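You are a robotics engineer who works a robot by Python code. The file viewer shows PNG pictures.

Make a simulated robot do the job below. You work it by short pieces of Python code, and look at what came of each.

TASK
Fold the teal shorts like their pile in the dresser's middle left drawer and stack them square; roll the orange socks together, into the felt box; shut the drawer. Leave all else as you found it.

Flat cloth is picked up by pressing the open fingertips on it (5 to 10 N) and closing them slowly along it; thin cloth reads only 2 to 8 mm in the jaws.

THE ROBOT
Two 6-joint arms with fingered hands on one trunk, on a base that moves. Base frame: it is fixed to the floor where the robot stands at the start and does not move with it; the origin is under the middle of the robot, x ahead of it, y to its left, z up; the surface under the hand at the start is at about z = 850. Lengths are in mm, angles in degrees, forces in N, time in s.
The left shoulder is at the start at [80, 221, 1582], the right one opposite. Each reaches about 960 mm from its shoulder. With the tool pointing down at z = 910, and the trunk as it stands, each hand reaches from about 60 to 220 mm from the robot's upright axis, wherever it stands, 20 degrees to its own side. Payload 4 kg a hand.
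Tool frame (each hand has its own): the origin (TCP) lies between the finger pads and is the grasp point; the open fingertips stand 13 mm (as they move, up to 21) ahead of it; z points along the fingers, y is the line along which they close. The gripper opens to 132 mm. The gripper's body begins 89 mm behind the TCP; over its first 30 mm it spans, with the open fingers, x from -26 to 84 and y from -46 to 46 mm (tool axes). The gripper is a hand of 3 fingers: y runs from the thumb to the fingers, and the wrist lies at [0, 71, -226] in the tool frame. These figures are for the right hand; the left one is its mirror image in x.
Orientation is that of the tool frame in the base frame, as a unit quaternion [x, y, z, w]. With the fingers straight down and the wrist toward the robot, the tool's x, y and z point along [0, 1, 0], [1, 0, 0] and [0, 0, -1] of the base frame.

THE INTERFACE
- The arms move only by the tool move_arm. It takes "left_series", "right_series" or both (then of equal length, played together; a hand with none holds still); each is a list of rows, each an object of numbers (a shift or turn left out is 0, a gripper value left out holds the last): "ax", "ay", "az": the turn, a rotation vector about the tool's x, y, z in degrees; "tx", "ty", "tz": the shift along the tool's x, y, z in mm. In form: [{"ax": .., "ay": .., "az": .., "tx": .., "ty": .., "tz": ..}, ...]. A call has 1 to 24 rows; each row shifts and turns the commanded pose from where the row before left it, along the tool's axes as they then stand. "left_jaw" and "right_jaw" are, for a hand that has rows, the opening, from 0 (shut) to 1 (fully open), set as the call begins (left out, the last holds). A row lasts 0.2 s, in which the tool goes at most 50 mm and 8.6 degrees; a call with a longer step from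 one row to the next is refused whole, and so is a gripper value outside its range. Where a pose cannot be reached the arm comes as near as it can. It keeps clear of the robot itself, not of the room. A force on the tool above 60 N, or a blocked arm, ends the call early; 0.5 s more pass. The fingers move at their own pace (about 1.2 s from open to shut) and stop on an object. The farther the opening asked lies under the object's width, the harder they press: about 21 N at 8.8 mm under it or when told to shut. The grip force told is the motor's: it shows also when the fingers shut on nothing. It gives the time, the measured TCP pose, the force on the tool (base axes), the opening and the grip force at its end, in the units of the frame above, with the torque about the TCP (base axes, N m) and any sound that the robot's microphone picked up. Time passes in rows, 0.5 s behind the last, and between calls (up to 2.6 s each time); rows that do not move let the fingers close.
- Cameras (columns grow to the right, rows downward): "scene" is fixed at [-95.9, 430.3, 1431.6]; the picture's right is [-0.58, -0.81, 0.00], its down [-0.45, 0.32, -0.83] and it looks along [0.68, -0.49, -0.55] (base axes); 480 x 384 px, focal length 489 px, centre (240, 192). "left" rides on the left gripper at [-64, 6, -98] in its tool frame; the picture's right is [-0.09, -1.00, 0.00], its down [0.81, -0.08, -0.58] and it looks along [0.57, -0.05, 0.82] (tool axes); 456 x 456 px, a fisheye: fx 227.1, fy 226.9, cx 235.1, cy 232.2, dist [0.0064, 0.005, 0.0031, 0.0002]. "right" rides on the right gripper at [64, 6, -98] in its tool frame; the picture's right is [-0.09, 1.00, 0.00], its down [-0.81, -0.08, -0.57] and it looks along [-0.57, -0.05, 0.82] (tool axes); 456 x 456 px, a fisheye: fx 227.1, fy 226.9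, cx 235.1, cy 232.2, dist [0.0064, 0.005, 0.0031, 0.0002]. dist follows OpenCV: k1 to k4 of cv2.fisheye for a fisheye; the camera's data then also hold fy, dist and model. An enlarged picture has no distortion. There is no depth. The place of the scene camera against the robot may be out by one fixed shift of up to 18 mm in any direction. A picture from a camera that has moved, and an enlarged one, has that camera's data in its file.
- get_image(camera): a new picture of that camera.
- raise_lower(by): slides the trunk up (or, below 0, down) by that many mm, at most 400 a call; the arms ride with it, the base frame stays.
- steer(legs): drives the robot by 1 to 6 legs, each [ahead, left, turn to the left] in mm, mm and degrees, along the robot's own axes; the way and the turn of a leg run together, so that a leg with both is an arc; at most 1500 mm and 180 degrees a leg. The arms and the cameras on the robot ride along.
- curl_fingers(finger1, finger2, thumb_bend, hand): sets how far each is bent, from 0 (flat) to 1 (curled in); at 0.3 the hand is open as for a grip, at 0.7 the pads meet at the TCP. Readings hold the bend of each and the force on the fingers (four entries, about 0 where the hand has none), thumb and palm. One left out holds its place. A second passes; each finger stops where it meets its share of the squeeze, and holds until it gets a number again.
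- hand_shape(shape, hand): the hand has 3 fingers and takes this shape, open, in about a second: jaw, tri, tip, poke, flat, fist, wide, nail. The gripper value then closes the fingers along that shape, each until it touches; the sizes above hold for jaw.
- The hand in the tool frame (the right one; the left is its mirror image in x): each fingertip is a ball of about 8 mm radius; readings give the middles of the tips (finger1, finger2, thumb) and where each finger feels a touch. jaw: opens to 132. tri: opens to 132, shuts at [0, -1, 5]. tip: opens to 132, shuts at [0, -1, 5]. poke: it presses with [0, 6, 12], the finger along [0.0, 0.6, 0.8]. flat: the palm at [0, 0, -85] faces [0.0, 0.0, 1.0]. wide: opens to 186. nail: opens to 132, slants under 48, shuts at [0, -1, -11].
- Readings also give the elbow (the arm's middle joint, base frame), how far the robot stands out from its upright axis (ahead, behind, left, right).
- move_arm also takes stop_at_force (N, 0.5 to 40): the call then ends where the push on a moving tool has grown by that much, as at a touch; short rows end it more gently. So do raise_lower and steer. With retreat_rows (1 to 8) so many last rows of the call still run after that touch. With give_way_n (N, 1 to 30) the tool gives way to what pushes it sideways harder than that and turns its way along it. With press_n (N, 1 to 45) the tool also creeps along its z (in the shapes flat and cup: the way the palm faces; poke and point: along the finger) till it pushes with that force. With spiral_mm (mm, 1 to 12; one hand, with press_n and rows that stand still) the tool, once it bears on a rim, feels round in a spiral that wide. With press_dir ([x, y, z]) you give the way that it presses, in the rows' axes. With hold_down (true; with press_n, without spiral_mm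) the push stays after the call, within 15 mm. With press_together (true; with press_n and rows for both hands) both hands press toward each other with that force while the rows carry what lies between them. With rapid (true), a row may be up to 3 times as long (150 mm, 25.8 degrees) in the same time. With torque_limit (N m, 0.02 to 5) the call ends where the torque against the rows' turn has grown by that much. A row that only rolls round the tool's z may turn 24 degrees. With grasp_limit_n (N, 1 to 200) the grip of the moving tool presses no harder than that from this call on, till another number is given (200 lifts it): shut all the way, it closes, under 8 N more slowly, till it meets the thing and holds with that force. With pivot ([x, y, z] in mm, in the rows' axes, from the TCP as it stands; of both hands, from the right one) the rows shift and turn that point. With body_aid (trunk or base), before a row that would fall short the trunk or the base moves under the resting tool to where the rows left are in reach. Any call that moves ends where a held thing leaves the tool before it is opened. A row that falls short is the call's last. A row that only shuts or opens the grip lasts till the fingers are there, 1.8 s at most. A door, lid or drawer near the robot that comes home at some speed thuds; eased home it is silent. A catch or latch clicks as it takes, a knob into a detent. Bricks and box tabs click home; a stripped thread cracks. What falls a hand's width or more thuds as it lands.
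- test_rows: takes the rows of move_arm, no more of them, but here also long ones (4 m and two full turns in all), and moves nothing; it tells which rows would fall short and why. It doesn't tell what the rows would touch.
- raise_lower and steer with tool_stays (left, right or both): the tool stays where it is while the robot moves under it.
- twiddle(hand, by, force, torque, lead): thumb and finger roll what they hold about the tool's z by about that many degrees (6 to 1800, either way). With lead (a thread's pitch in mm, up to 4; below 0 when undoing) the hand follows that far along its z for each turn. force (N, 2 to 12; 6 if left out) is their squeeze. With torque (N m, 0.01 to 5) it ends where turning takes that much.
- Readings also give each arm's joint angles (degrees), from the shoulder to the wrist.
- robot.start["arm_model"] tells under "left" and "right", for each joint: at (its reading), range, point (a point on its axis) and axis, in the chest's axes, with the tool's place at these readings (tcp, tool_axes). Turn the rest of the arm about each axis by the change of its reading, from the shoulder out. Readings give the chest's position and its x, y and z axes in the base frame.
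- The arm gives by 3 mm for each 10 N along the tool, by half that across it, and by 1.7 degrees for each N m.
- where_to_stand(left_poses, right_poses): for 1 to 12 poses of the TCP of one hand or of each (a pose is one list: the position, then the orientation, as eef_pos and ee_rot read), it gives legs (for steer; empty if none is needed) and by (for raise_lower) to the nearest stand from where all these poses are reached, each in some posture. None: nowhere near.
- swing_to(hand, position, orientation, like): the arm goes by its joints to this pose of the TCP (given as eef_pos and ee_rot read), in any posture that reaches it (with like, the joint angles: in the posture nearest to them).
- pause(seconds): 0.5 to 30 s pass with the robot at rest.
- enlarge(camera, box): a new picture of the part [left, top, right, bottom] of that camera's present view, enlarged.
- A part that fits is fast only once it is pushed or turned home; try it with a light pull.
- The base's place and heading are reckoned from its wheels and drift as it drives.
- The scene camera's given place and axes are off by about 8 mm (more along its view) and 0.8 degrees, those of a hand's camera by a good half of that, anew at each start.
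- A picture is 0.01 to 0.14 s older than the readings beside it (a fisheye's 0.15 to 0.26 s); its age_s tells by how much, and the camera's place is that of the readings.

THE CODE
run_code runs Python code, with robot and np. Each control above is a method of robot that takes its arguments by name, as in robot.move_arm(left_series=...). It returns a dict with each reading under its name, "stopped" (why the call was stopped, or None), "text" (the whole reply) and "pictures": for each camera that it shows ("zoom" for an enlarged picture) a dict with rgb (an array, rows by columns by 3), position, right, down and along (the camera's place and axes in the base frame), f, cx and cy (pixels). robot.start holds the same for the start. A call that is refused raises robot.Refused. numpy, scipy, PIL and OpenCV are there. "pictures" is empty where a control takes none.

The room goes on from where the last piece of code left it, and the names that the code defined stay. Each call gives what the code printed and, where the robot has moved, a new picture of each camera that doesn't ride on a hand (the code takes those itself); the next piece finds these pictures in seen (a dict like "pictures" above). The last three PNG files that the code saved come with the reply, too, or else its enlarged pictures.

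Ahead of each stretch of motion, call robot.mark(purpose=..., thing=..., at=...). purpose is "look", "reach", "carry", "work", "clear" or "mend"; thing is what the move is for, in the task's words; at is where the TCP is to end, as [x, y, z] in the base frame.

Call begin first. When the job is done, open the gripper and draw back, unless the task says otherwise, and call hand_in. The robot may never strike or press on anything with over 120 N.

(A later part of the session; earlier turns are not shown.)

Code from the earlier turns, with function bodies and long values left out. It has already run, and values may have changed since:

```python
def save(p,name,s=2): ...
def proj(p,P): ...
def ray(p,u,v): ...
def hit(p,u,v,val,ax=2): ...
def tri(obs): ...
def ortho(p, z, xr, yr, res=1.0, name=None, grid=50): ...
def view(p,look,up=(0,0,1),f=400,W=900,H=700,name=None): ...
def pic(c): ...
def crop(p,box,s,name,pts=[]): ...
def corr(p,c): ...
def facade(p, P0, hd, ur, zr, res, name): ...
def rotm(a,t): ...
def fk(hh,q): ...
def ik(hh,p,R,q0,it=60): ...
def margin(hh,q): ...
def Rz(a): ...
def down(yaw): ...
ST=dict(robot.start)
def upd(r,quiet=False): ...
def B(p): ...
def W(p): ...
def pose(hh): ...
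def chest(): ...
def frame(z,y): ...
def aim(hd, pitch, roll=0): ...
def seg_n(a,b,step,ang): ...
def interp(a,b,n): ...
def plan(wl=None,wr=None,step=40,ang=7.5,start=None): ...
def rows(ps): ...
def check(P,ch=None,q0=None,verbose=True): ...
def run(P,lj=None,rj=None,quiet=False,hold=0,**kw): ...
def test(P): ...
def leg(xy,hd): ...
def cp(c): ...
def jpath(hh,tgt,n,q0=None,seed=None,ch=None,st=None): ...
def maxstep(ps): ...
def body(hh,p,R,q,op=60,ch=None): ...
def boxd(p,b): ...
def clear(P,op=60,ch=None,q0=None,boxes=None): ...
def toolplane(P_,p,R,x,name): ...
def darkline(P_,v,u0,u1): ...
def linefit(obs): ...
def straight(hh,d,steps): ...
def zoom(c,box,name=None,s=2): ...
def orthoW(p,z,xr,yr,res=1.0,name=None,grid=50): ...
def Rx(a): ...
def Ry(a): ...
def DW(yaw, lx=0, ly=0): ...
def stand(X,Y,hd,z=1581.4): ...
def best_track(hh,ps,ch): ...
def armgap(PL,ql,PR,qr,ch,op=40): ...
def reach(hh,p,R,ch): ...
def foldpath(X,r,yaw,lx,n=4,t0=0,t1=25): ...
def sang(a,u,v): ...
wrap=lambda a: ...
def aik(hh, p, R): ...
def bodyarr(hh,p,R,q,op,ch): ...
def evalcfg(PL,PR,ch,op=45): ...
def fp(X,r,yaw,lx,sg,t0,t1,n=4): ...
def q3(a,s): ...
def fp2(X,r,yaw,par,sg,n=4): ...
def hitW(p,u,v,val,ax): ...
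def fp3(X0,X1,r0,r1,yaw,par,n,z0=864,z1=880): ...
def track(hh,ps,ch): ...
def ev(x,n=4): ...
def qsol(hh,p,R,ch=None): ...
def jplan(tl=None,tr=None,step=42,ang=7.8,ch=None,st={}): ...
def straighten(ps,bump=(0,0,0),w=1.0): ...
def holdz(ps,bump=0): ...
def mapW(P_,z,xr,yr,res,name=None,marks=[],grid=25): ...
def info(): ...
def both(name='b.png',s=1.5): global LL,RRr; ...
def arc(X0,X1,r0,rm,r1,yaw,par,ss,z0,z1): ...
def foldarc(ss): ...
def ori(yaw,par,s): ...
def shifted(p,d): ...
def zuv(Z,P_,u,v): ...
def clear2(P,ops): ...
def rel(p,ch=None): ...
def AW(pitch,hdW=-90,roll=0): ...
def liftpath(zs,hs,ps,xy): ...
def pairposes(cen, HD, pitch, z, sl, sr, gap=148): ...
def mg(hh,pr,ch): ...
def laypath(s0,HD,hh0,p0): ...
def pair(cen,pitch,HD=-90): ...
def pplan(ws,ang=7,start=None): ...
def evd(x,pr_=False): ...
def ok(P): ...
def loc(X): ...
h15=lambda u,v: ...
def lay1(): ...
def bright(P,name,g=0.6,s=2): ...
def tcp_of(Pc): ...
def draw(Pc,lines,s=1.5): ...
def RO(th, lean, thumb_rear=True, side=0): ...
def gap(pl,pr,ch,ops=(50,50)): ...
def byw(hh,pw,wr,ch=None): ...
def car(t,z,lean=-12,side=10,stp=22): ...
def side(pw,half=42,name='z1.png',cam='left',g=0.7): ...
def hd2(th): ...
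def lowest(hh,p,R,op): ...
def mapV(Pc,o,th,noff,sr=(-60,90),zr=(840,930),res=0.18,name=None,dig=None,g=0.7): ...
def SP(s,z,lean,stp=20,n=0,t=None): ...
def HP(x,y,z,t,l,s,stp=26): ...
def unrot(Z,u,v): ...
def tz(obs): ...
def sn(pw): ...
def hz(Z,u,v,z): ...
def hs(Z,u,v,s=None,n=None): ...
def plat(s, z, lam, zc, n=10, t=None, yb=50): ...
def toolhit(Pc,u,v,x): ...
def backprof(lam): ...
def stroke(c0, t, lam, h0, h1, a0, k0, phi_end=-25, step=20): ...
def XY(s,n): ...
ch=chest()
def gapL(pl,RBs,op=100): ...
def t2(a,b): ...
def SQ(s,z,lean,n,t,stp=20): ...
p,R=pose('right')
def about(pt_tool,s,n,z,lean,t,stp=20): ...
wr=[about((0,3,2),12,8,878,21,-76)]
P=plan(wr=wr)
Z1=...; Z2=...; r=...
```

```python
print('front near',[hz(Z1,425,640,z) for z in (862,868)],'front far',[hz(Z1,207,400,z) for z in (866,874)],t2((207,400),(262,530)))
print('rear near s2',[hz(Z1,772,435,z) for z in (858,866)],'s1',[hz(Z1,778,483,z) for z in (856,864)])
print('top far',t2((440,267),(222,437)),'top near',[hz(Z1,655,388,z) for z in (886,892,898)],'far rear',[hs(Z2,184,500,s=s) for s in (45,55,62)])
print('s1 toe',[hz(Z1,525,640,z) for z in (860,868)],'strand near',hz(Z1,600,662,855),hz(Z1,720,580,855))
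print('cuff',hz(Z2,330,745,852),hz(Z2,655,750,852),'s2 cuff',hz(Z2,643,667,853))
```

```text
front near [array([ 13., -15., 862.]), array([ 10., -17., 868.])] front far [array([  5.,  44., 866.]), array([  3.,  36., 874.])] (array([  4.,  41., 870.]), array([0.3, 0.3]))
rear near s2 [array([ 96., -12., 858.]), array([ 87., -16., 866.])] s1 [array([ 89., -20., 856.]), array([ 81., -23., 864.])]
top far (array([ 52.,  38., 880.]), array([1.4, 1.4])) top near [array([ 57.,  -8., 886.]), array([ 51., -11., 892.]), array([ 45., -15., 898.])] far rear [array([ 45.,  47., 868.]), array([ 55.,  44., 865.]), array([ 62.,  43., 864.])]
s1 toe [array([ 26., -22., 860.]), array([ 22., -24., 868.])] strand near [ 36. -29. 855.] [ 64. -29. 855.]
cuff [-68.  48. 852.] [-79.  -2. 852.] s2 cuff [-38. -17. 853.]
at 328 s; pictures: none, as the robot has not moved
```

```python
TH=(0,-52,4)
wr=[about(TH,75,4,888,4,-76,20),about(TH,66,3,880,2,-76,14),about(TH,42,5,883,2,-77,13),about(TH,14,8,883,2,-78,14)]
P=plan(wr=wr); check(P)
for x in P['right']: print([sn(W(x[0]+x[1]@np.array(v))) for v in (TH,(0,30,5))])
if ok(P):
    robot.mark(purpose='work',thing='orange socks: roll them up',at=[float(v) for v in wr[-1][0]])
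    run(P)
    Z1=side((*XY(10,8),873),half=110,name='z1.png',cam='right')
    Z2=side((*XY(0,12),877),half=42,name='z2.png',cam='left')
```

```text
right rows 9 err 0.2 margin 35 jump 6 end q [ -41.6   43.9    0.    50.7  -39.5  -80.3 -108.2] min|j6| 71
[array([ 64.,   8., 895.]), array([-12.,   9., 865.])]
[array([ 68.,   6., 893.]), array([-11.,   8., 871.])]
[array([ 72.,   5., 890.]), array([ -9.,   7., 876.])]
[array([ 75.,   4., 888.]), array([ -7.,   5., 881.])]
[array([ 66.,   3., 880.]), array([-16.,   4., 876.])]
[array([ 54.,   4., 882.]), array([-28.,   6., 878.])]
[array([ 42.,   5., 883.]), array([-40.,   8., 879.])]
[array([ 33.,   6., 883.]), array([-49.,   9., 879.])]
[array([ 23.,   7., 883.]), array([-58.,  11., 879.])]
[array([ 14.,   8., 883.]), array([-68.,  12., 879.])]
t 330.4 stopped None base [78.6, 405.4, -59.7] chest [80.1, 398.3, 1361.1]
  left W [580.3 313.  919.1] F [4.5, 2.6, -1.3] open 99.1 grip 0.2 q [40.7, -12.8, 0.0, 128.6, 20.9, -67.2, -155.9]
  right W [530.1  39.5 884.8] F [2.9, 4.2, -2.0] open 68.3 grip 0.0 q [-41.9, 43.0, 0.0, 52.6, -39.8, -81.2, -108.7]
at 331 s; pictures: scene, z1.png, z2.png
```

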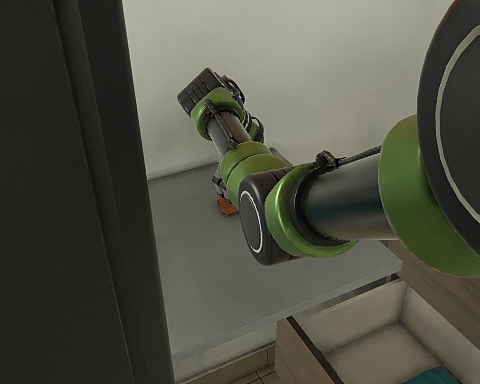

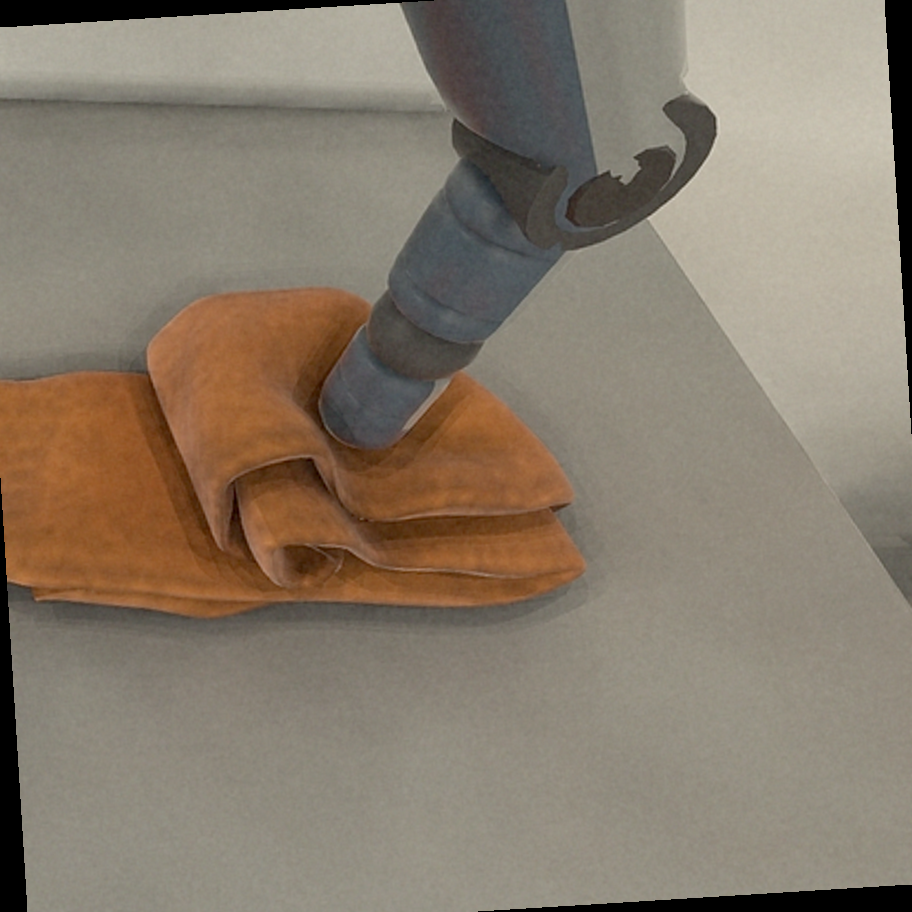

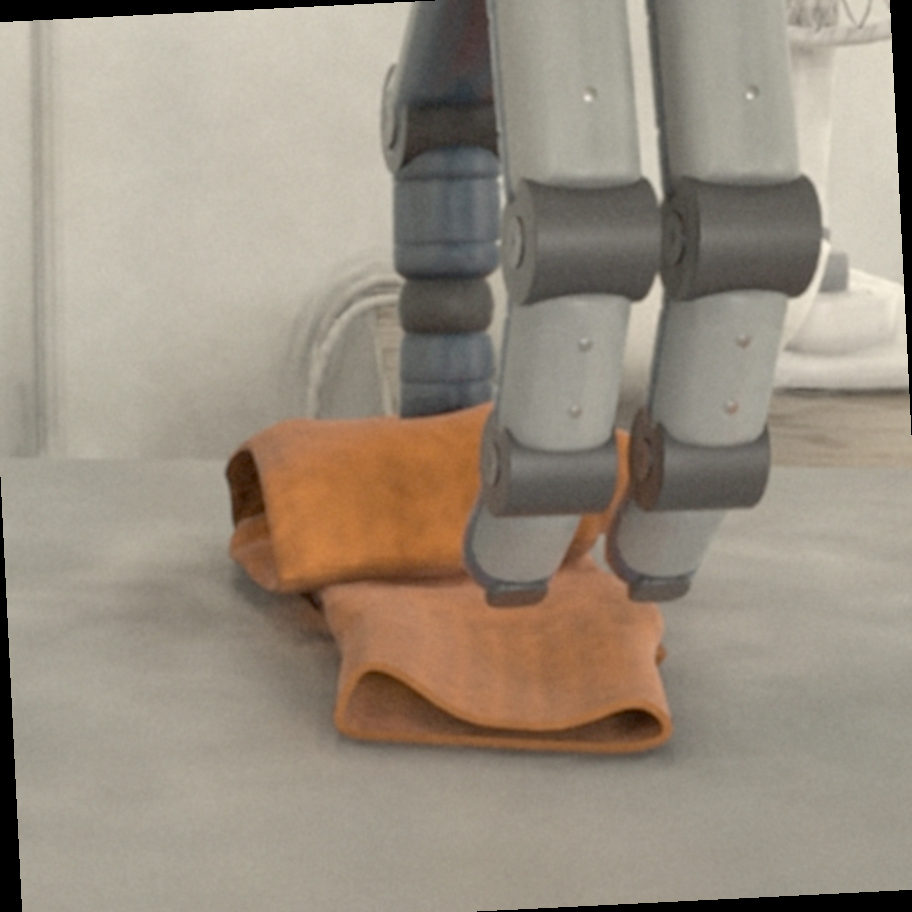

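```python
print('front near',[hz(Z1,222,548,z) for z in (862,868)],'front far',t2((148,355),(278,570)))
print('rear near s2',[hz(Z1,574,497,z) for z in (860,868)],'s1',[hz(Z1,585,570,z) for z in (856,864)])
print('top far',t2((215,295),(290,421)),'far rear',t2((350,293),(228,462)),'top near',[hz(Z1,275,462,z) for z in (886,892)])
print('s1 toe',[hz(Z1,290,585,z) for z in (860,868)],'inner far tip',[hz(Z2,230,545,z) for z in (860,864)])
print('cuff',hz(Z2,338,735,852),hz(Z2,668,742,852),'s2 cuff',hz(Z1,35,598,853))
```

```text
front near [array([-17.,  -7., 862.]), array([-18., -10., 868.])] front far (array([-19.,  45., 864.]), array([0.5, 0.5]))
rear near s2 [array([ 64., -10., 860.]), array([ 56., -13., 868.])] s1 [array([ 59., -25., 856.]), array([ 52., -27., 864.])]
top far (array([ -7.,  40., 888.]), array([1., 1.])) far rear (array([ 30.,  44., 875.]), array([1.2, 1.2])) top near [array([ -9.,  -3., 886.]), array([-12.,  -6., 892.])]
s1 toe [array([ -5., -17., 860.]), array([ -8., -19., 868.])] inner far tip [array([ 18.,  45., 860.]), array([  2.,  49., 864.])]
cuff [-73.  50. 852.] [-86.   1. 852.] s2 cuff [-56.  -7. 853.]
at 331 s; pictures: none, as the robot has not moved
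```

```python
wr=[SQ(-30,906,0,10,-77,24),SQ(6,906,-3,11,-76,36),SQ(15,891,-4,11,-75,18),SQ(15,874.5,-4,11,-75,17)]
P=plan(wr=wr); check(P)
for x in P['right']: print([sn(W(x[0]+x[1]@np.array(v))) for v in ((0,46,5),(0,-47,4))])
if ok(P):
    robot.mark(purpose='reach',thing='orange socks: straddle the roll to draw it tight',at=[float(v) for v in wr[-1][0]])
    run(P,rj=77/132)
    print(ST['right_fingertips'],ST['right_finger forces'])
    Z1=side((*XY(15,10),870),half=115,name='z1.png',cam='right')
    Z2=side((*XY(0,12),877),half=42,name='z2.png',cam='left')
```

```text
right rows 5 err 0.1 margin 30 jump 6 end q [ -35.4   53.5    0.    31.9  -33.1  -69.5 -111.8] min|j6| 69
[array([-84.,  13., 878.]), array([  9.,   8., 883.])]
[array([-76.,  12., 901.]), array([ 17.,   8., 902.])]
[array([-58.,  12., 902.]), array([ 35.,   9., 901.])]
[array([-40.,  12., 903.]), array([ 53.,  10., 900.])]
[array([-31.,  11., 889.]), array([ 62.,  11., 884.])]
[array([-31.,  11., 873.]), array([ 62.,  11., 867.])]
t 332.1 stopped None base [78.6, 405.4, -59.7] chest [80.2, 397.9, 1361.1]
  left W [580.3 313.  919.1] F [4.6, 2.7, -1.3] open 99.1 grip 0.0 q [40.7, -12.9, 0.0, 128.6, 21.0, -67.2, -155.9]
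  right W [545.1 -12.  874.8] F [2.6, 4.7, -2.1] open 77.3 grip 0.1 q [-35.4, 51.9, 0.0, 35.6, -32.7, -71.2, -112.7]
[[12.2, 46.1, 5.4], [-12.5, 45.6, 5.0], [0.1, -47.9, 4.7]] [0.1, 0.0, 0.0, 0.0, 0.0, 0.1]
at 332 s; pictures: scene, z1.png, z2.png
```

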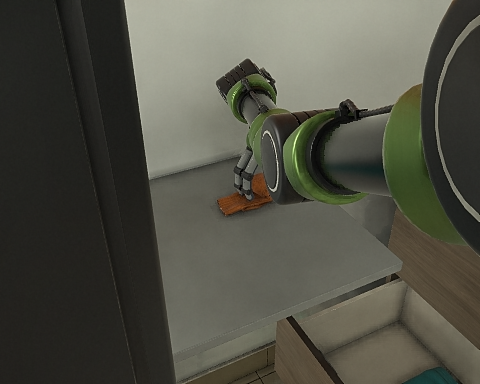

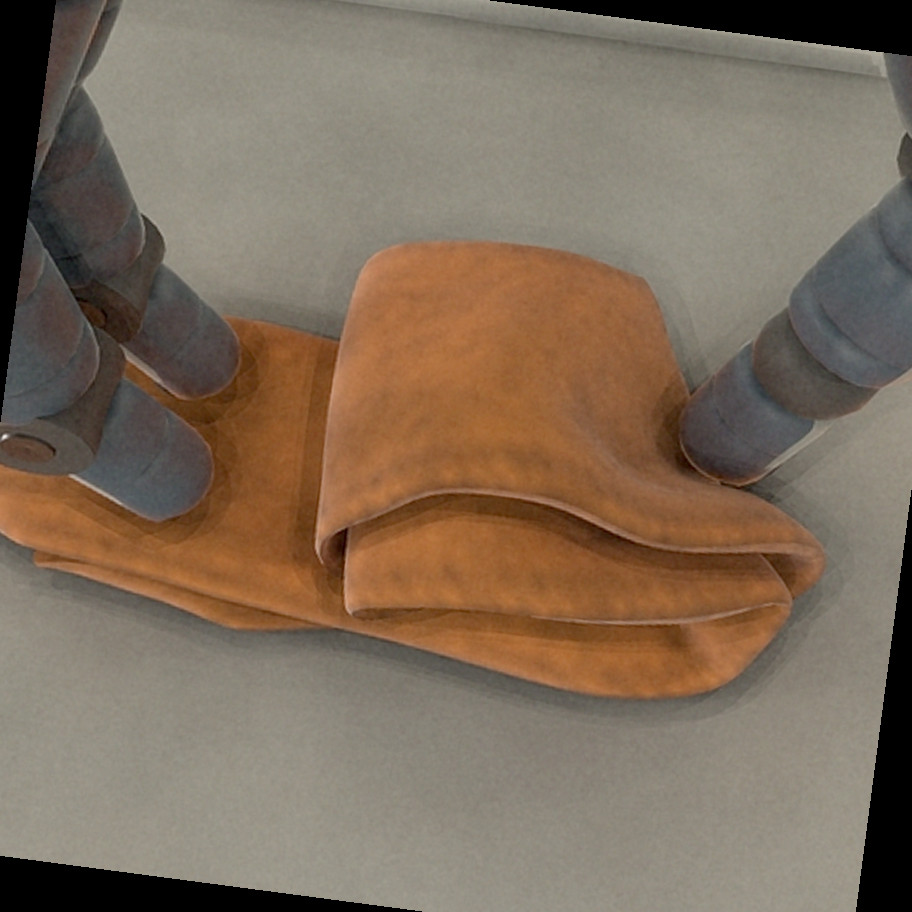

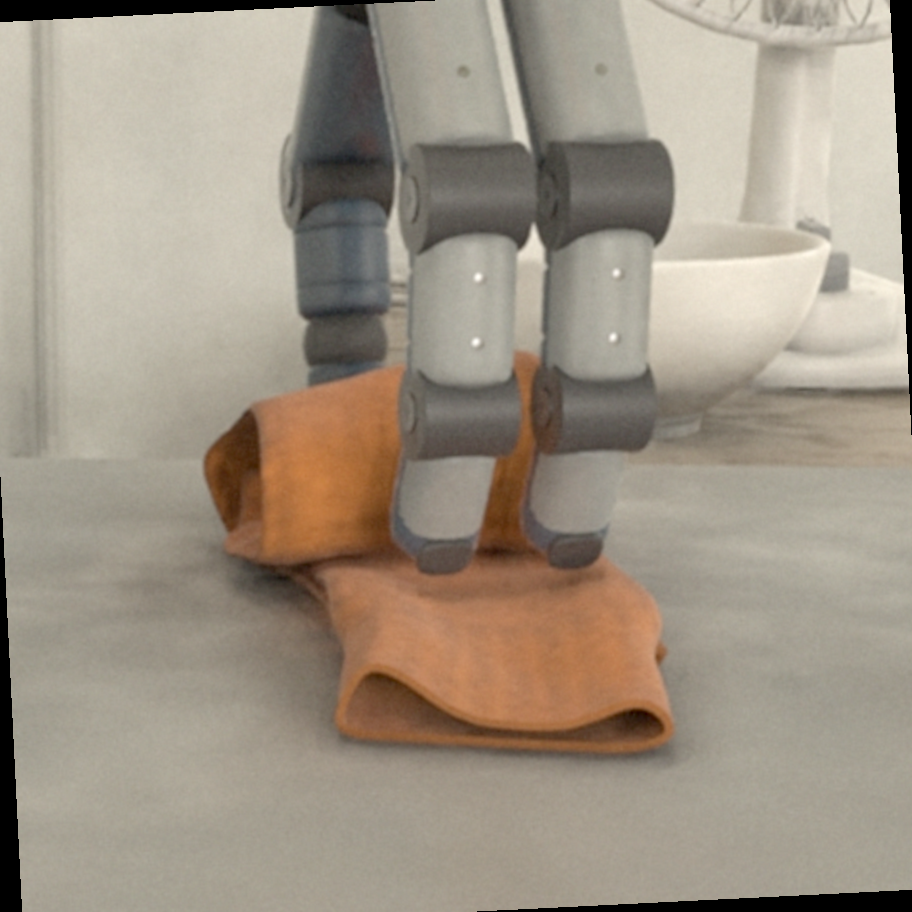

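```python
p,R=pose('right')
robot.mark(purpose='work',thing='orange socks: draw the roll tight',at=[float(v) for v in p])
r=upd(robot.curl_fingers(finger1=0.75,finger2=0.75,hand='right'))
print(r['right_fingertips'],r['right_bend'],r['right_finger forces'])
Z1=side((*XY(30,8),875),half=105,name='z1.png',cam='right')
Z2=side((*XY(10,12),880),half=42,name='z2.png',cam='left')
for t in (-70,-62,-55):
    print(t,[(s,ln,int(mg('right',SQ(s,868,ln,8,t)[:2],ch)[0])) for s in (50,58) for ln in (-12,-8,-4,0)])
```

```text
t 333.5 stopped None base [78.6, 405.4, -59.7] chest [80.2, 397.8, 1361.1]
  left W [580.3 312.9 919.1] F [4.8, 2.6, -1.1] open 99.1 grip 0.0 q [40.7, -12.9, 0.0, 128.6, 21.0, -67.2, -155.9]
  right W [545.  -11.8 874.6] F [2.6, 4.4, -2.1] open 38.2 grip 0.0 q [-35.5, 51.9, 0.0, 35.6, -32.7, -71.2, -112.7]
[[12.6, 3.5, -0.1], [-12.0, 3.3, 0.0], [0.1, -47.9, 4.7]] [0.73, 0.73, 0.47] [0.0, 0.0, 0.1, 0.0, 0.0, 0.1]
-70 [(50, -12, -9), (50, -8, 0), (50, -4, 7), (50, 0, 24), (58, -12, -13), (58, -8, -4), (58, -4, 3), (58, 0, 17)]
-62 [(50, -12, -7), (50, -8, 2), (50, -4, 21), (50, 0, 31), (58, -12, -11), (58, -8, -1), (58, -4, 8), (58, 0, 27)]
-55 [(50, -12, -5), (50, -8, 5), (50, -4, 26), (50, 0, 35), (58, -12, -10), (58, -8, 1), (58, -4, 21), (58, 0, 32)]
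at 334 s; pictures: scene, z1.png, z2.png
```

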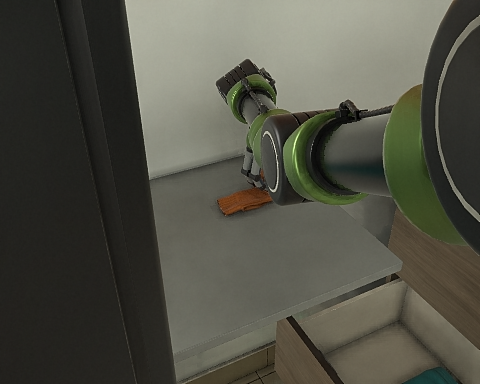

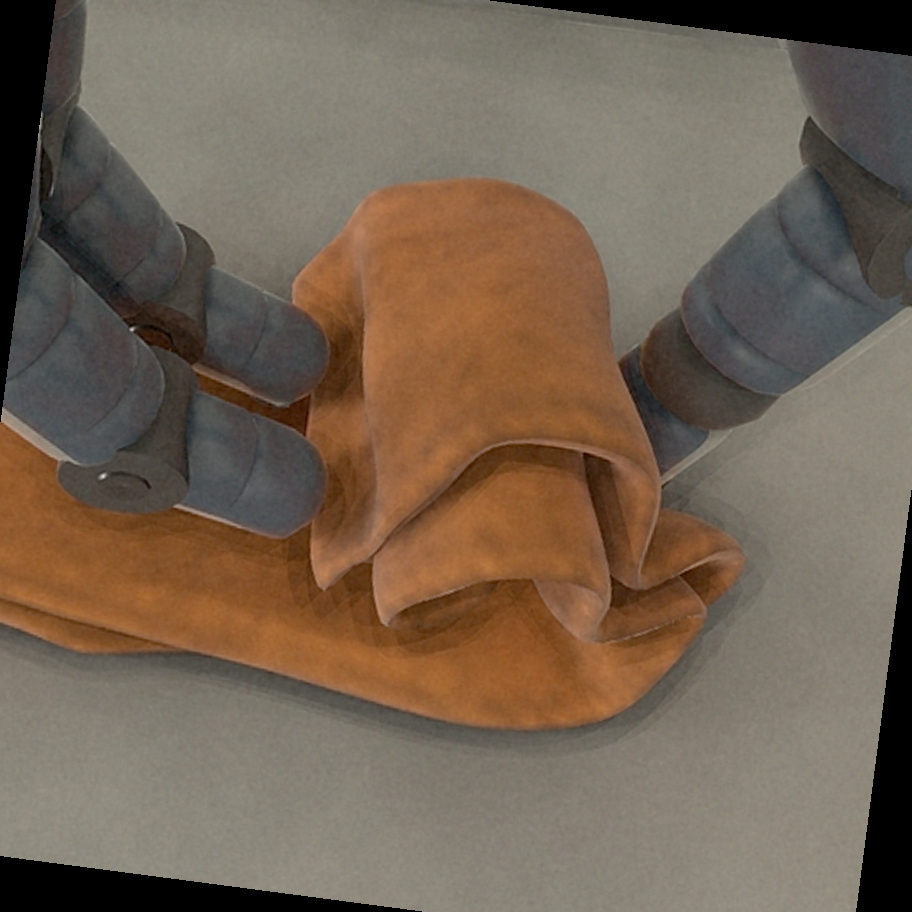

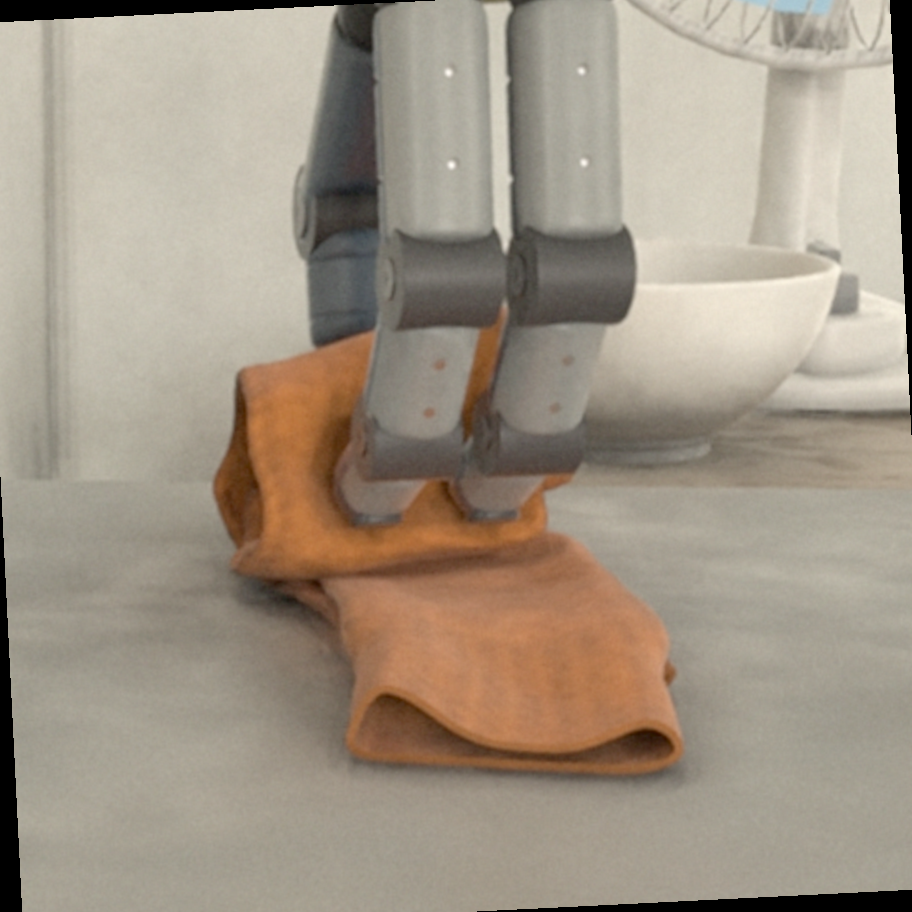

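```python
wr=[SQ(19,896,-3,10,-73,22),SQ(36,918,-2,9,-68,28)]
P=plan(wr=wr); check(P)
if ok(P):
    robot.mark(purpose='reach',thing='orange socks: pinch the back of the roll',at=[float(v) for v in SQ(58,868,-4,8,-62)[0]])
    run(P,rj=80/132)
    Z1=side((*XY(38,10),870),half=80,name='z1.png',cam='right')
    Z2=side((*XY(10,12),877),half=42,name='z2.png',cam='left')
```

```text
right rows 2 err 0.1 margin 38 jump 8 end q [ -34.    51.3    0.    43.3  -30.8  -71.8 -123.9] min|j6| 69
t 335.0 stopped None base [78.6, 405.4, -59.7] chest [80.1, 397.9, 1361.1]
  left W [580.4 313.  919.1] F [4.3, 2.6, -1.5] open 99.1 grip 0.0 q [40.7, -12.8, 0.0, 128.6, 21.0, -67.2, -155.9]
  right W [547.3 -32.3 918.4] F [2.7, 4.8, -2.7] open 79.6 grip 0.1 q [-34.1, 49.6, 0.0, 46.8, -30.8, -73.1, -124.8]
at 335 s; pictures: scene, z1.png, z2.png
```

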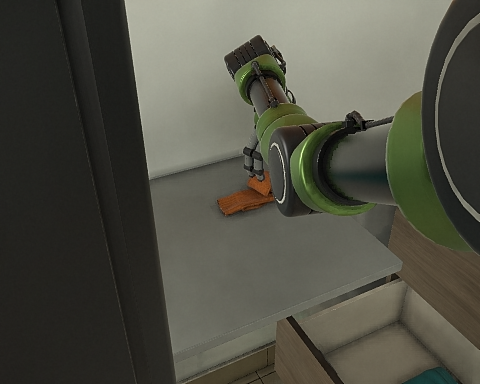

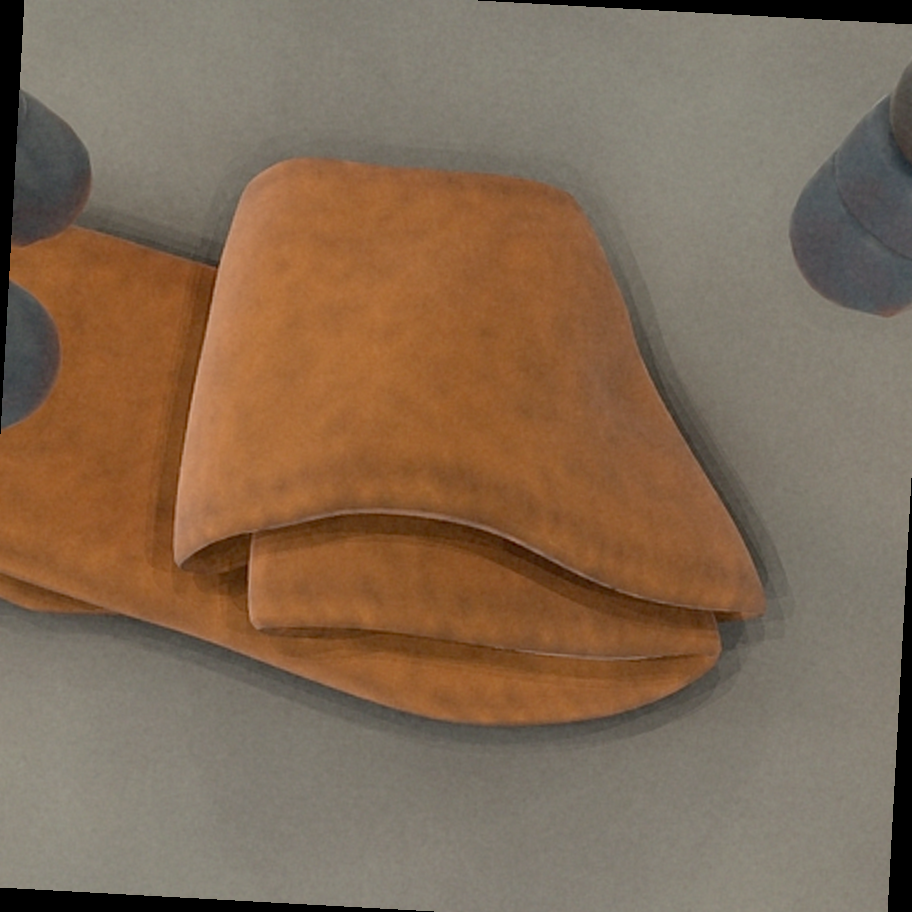

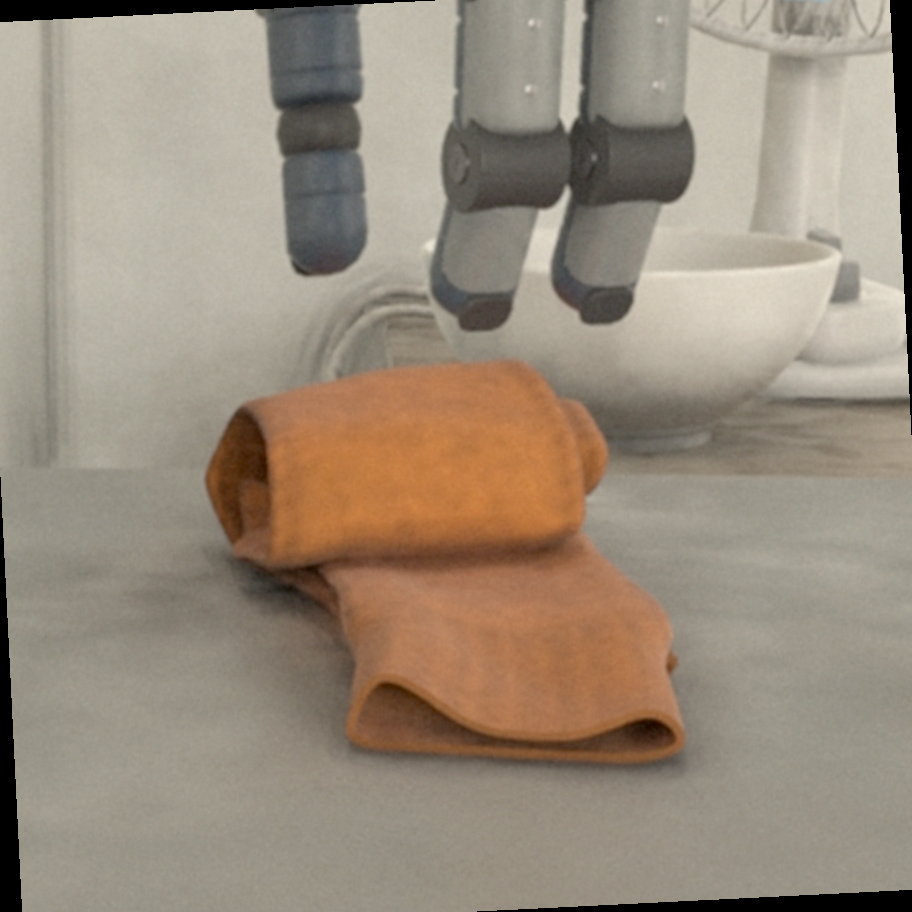

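```python
print('front near',t2((178,560),(582,510)),'front far',t2((245,190),(270,500)))
print('rear near s2',[hz(Z1,765,605,z) for z in (858,866)],'s1',[hz(Z1,720,650,z) for z in (856,864)])
print('rear edge',[[hz(Z1,*uv,z) for uv in ((572,195),(640,360),(700,470))] for z in (862,870)])
print('top far',t2((300,158),(250,403)),'far rear',t2((572,195),(207,480)),'top near',t2((380,511),(522,362)))
print('s1 front near',t2((255,625),(600,470)),'inner far tip',[hz(Z2,232,548,z) for z in (858,862)])
print('cuff',hz(Z2,352,742,852),hz(Z2,680,752,852),'s2 cuff',hz(Z2,676,662,853))
print('strand near',[hz(Z1,*uv,856) for uv in ((0,575),(200,640),(490,725))],'far',[hz(Z1,*uv,858) for uv in ((80,228),(215,266))])
```

```text
front near (array([  4., -16., 870.]), array([1.2, 1.2])) front far (array([  4.,  44., 874.]), array([0.1, 0.1]))
rear near s2 [array([ 85., -11., 858.]), array([ 82., -13., 866.])] s1 [array([ 78., -17., 856.]), array([ 76., -19., 864.])]
rear edge [[array([ 57.,  55., 862.]), array([ 68.,  24., 862.]), array([ 76.,   7., 862.])], [array([ 56.,  49., 870.]), array([ 66.,  20., 870.]), array([ 74.,   3., 870.])]]
top far (array([ 15.,  43., 888.]), array([2.7, 2.7])) far rear (array([ 55.,  46., 869.]), array([3., 3.])) top near (array([ 32., -14., 893.]), array([0.1, 0.1]))
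s1 front near (array([ 16., -24., 875.]), array([1., 1.])) inner far tip [array([ 33.,  44., 858.]), array([ 17.,  48., 862.])]
cuff [-72.  49. 852.] [-86.   1. 852.] s2 cuff [-42. -17. 853.]
strand near [array([-25., -15., 856.]), array([  6., -21., 856.]), array([ 47., -29., 856.])] far [array([-27.,  44., 858.]), array([ -3.,  38., 858.])]
at 335 s; pictures: none, as the robot has not moved
```

```python
t0=-64
wr=[SQ(53,904,-2,12,t0,24),SQ(56,886,-3,12,t0,18),SQ(56,870,-3,12,t0,16)]
P=plan(wr=wr); check(P)
for x in P['right']: print([sn(W(x[0]+x[1]@np.array(v))) for v in ((0,29,5),(0,-30,4))])
if ok(P):
    robot.mark(purpose='reach',thing='orange socks: pinch the back of the roll',at=[float(v) for v in wr[-1][0]])
    run(P,rj=42/132)
    print(ST['right_fingertips'],ST['right_finger forces'])
    Z1=side((*XY(45,12),868),half=105,name='z1.png',cam='right')
    Z2=side((*XY(15,12),877),half=42,name='z2.png',cam='left')
```

```text
right rows 4 err 1.0 margin 12 jump 11 end q [ -32.1   62.     0.    14.   -32.8  -53.3 -118.9] min|j6| 53
[array([  7.,   5., 914.]), array([ 65.,  12., 913.])]
[array([ 24.,   6., 900.]), array([ 82.,  18., 899.])]
[array([ 26.,   6., 891.]), array([ 84.,  18., 890.])]
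[array([ 27.,   6., 883.]), array([ 85.,  18., 880.])]
[array([ 27.,   6., 867.]), array([ 85.,  18., 864.])]
t 336.4 stopped None base [78.6, 405.4, -59.7] chest [79.2, 398.8, 1361.3]
  left W [579.6 313.5 919.4] F [4.5, 3.0, -1.2] open 99.1 grip 0.1 q [40.7, -12.9, 0.0, 128.5, 21.0, -67.1, -156.0]
  right W [557.4 -51.1 872.5] F [1.6, 5.6, 4.3] open 40.2 grip 0.1 q [-32.1, 58.5, 0.0, 21.8, -31.0, -56.8, -121.8]
[[12.2, 29.1, 4.8], [-11.8, 29.4, 5.2], [0.2, -28.2, 4.2]] [0.1, 0.0, 0.1, 0.0, 0.0, 0.1]
at 336 s; pictures: scene, z1.png, z2.png
```

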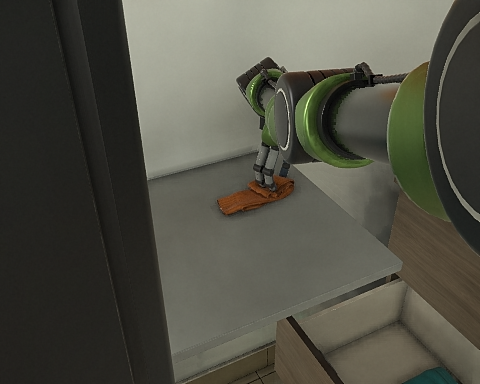

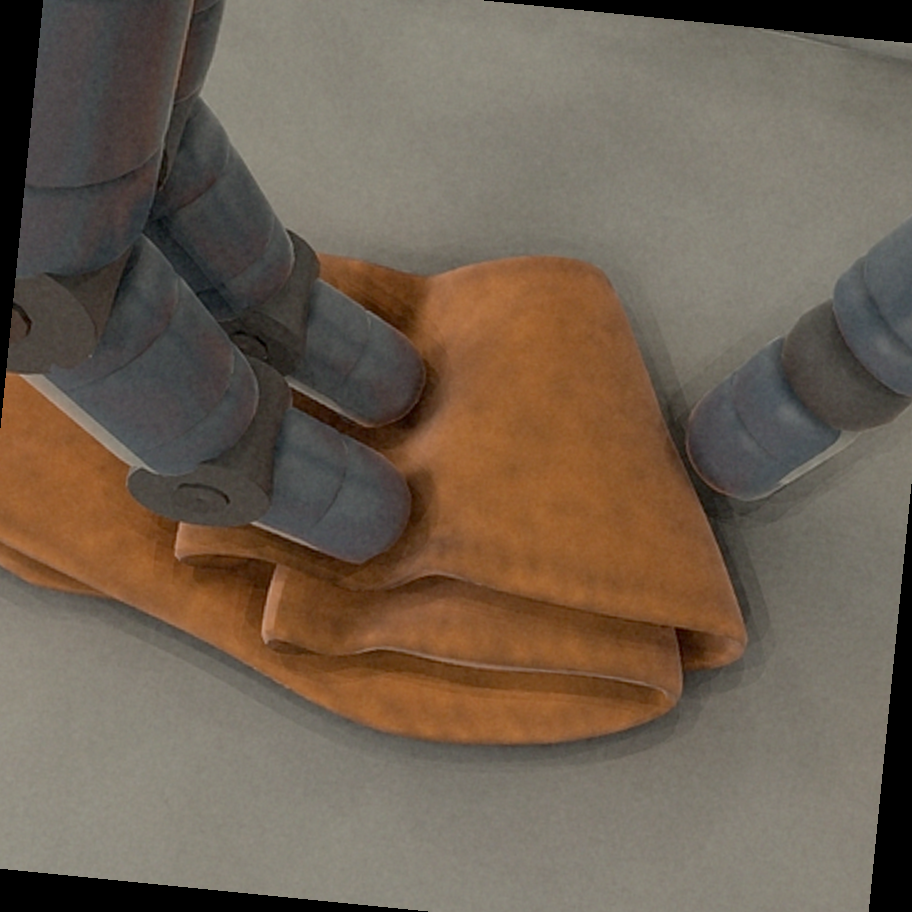

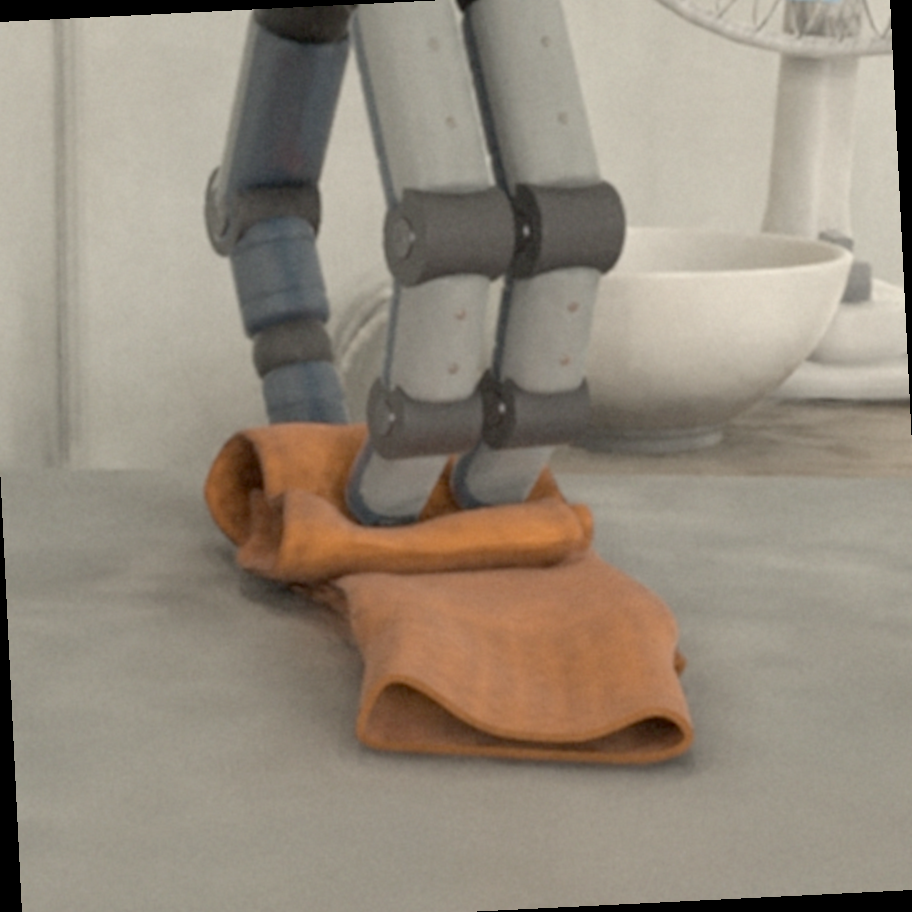

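```python
p,R=pose('right')
P={'right':[(p,R)]+[(p+np.array([0,0,0.5*i]),R) for i in (1,2,3,4,4,4)]}
robot.mark(purpose='work',thing='orange socks: roll them up',at=[float(v) for v in P['right'][-1][0]])
run(P,rj=3/132,grasp_limit_n=12)
print(ST['right_fingertips'],ST['right_finger forces'])
Z1=side((*XY(50,12),872),half=105,name='z1.png',cam='right')
Z2=side((*XY(20,12),877),half=42,name='z2.png',cam='left')
```

```text
t 338.5 stopped None base [78.6, 405.4, -59.7] chest [79.5, 398.6, 1361.2]
  left W [579.9 313.3 919.3] F [4.6, 2.6, -1.3] open 99.1 grip 0.1 q [40.7, -12.8, 0.0, 128.5, 21.0, -67.2, -155.9]
  right W [558.2 -51.2 874. ] F [2.3, 5.7, 2.9] open 5.1 grip 8.3 q [-32.2, 58.1, 0.0, 23.0, -30.8, -57.3, -122.1]
[[11.9, 11.9, 4.4], [-11.9, 11.6, 5.9], [0.0, -10.2, 4.4]] [0.0, 0.1, 0.0, 0.0, 0.1, 0.0]
at 339 s; pictures: scene, z1.png, z2.png
```

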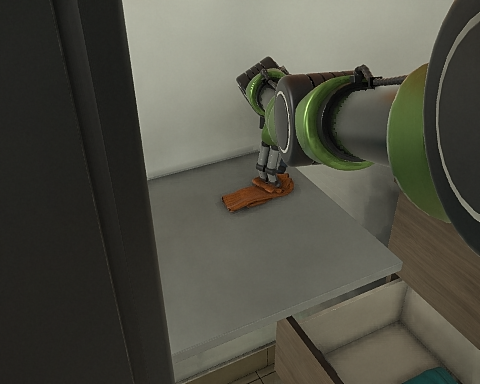

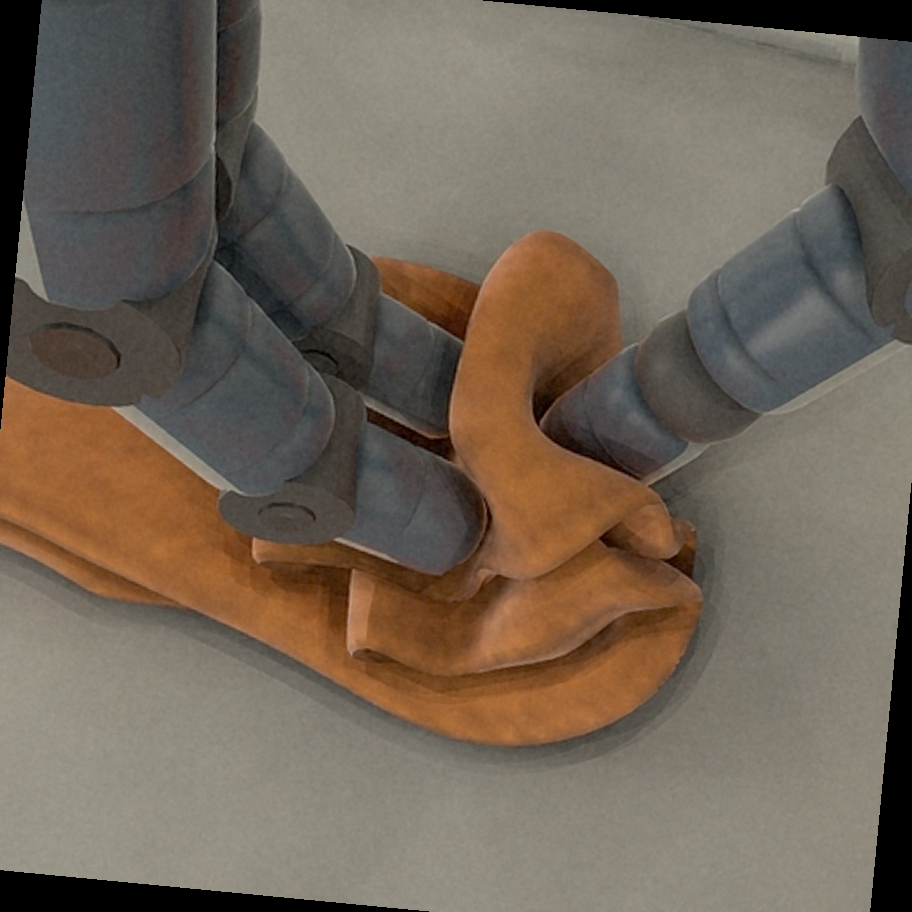

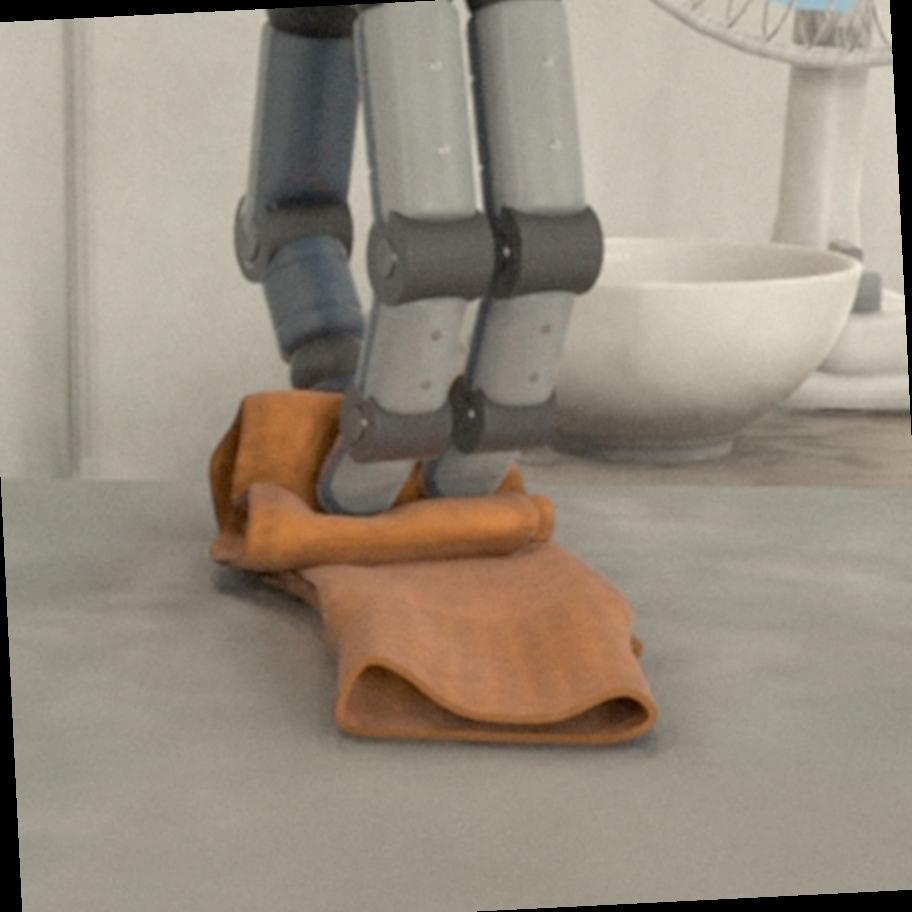

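```python
print('cuff',hz(Z2,340,728,852),hz(Z2,652,732,852),'front',t2((256,548),(548,520)),hz(Z2,255,565,858))
wr=[SQ(51,892,8,12,-66,20),SQ(35,908,27,13,-69,22),SQ(12,914,44,15,-72,22)]
P=plan(wr=wr); check(P); print([round(lowest('right',*x,6)) for x in P['right']],[int(gap(pose('left'),x,ch,(100,12))) for x in P['right']])
if ok(P):
    robot.mark(purpose='work',thing='orange socks: roll them up',at=[float(v) for v in wr[-1][0]])
    run(P)
    print(ST['right_fingertips'],ST['right_finger forces'])
    Z1=side((*XY(18,14),888),half=110,name='z1.png',cam='right')
    Z2=side((*XY(5,15),885),half=42,name='z2.png',cam='left')
```

```text
cuff [-60.  51. 852.] [-71.   2. 852.] front (array([ 23., -10., 866.]), array([3., 3.])) [ 26.  45. 858.]
  right rows 8 err 581.5 margin 0 jump 290 end q [-52.1  66.    0.    9.1 -91.4 -71.9 172. ] min|j6| 51
[11, 20, 28, 32, 36, 41, 42, 43, 44] [234, 226, 218, 208, 186, 160, 132, 106, 81]
t 341.0 stopped None base [78.6, 405.4, -59.7] chest [80.0, 398.2, 1361.1]
  left W [580.3 312.8 919.1] F [4.6, 2.7, -1.2] open 99.1 grip 0.1 q [40.6, -12.8, 0.0, 128.5, 20.9, -67.2, -155.9]
  right W [546.5  -7.5 911.5] F [3.3, 4.4, -1.3] open 6.2 grip 8.2 q [-48.4, 36.0, 0.0, 51.5, -84.4, -70.7, -89.3]
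[[12.2, 11.0, 3.5], [-12.5, 11.2, 4.8], [0.0, -9.1, 3.2]] [0.1, 0.1, 0.0, 0.0, 0.0, 0.0]
at 341 s; pictures: scene, z1.png, z2.png
```

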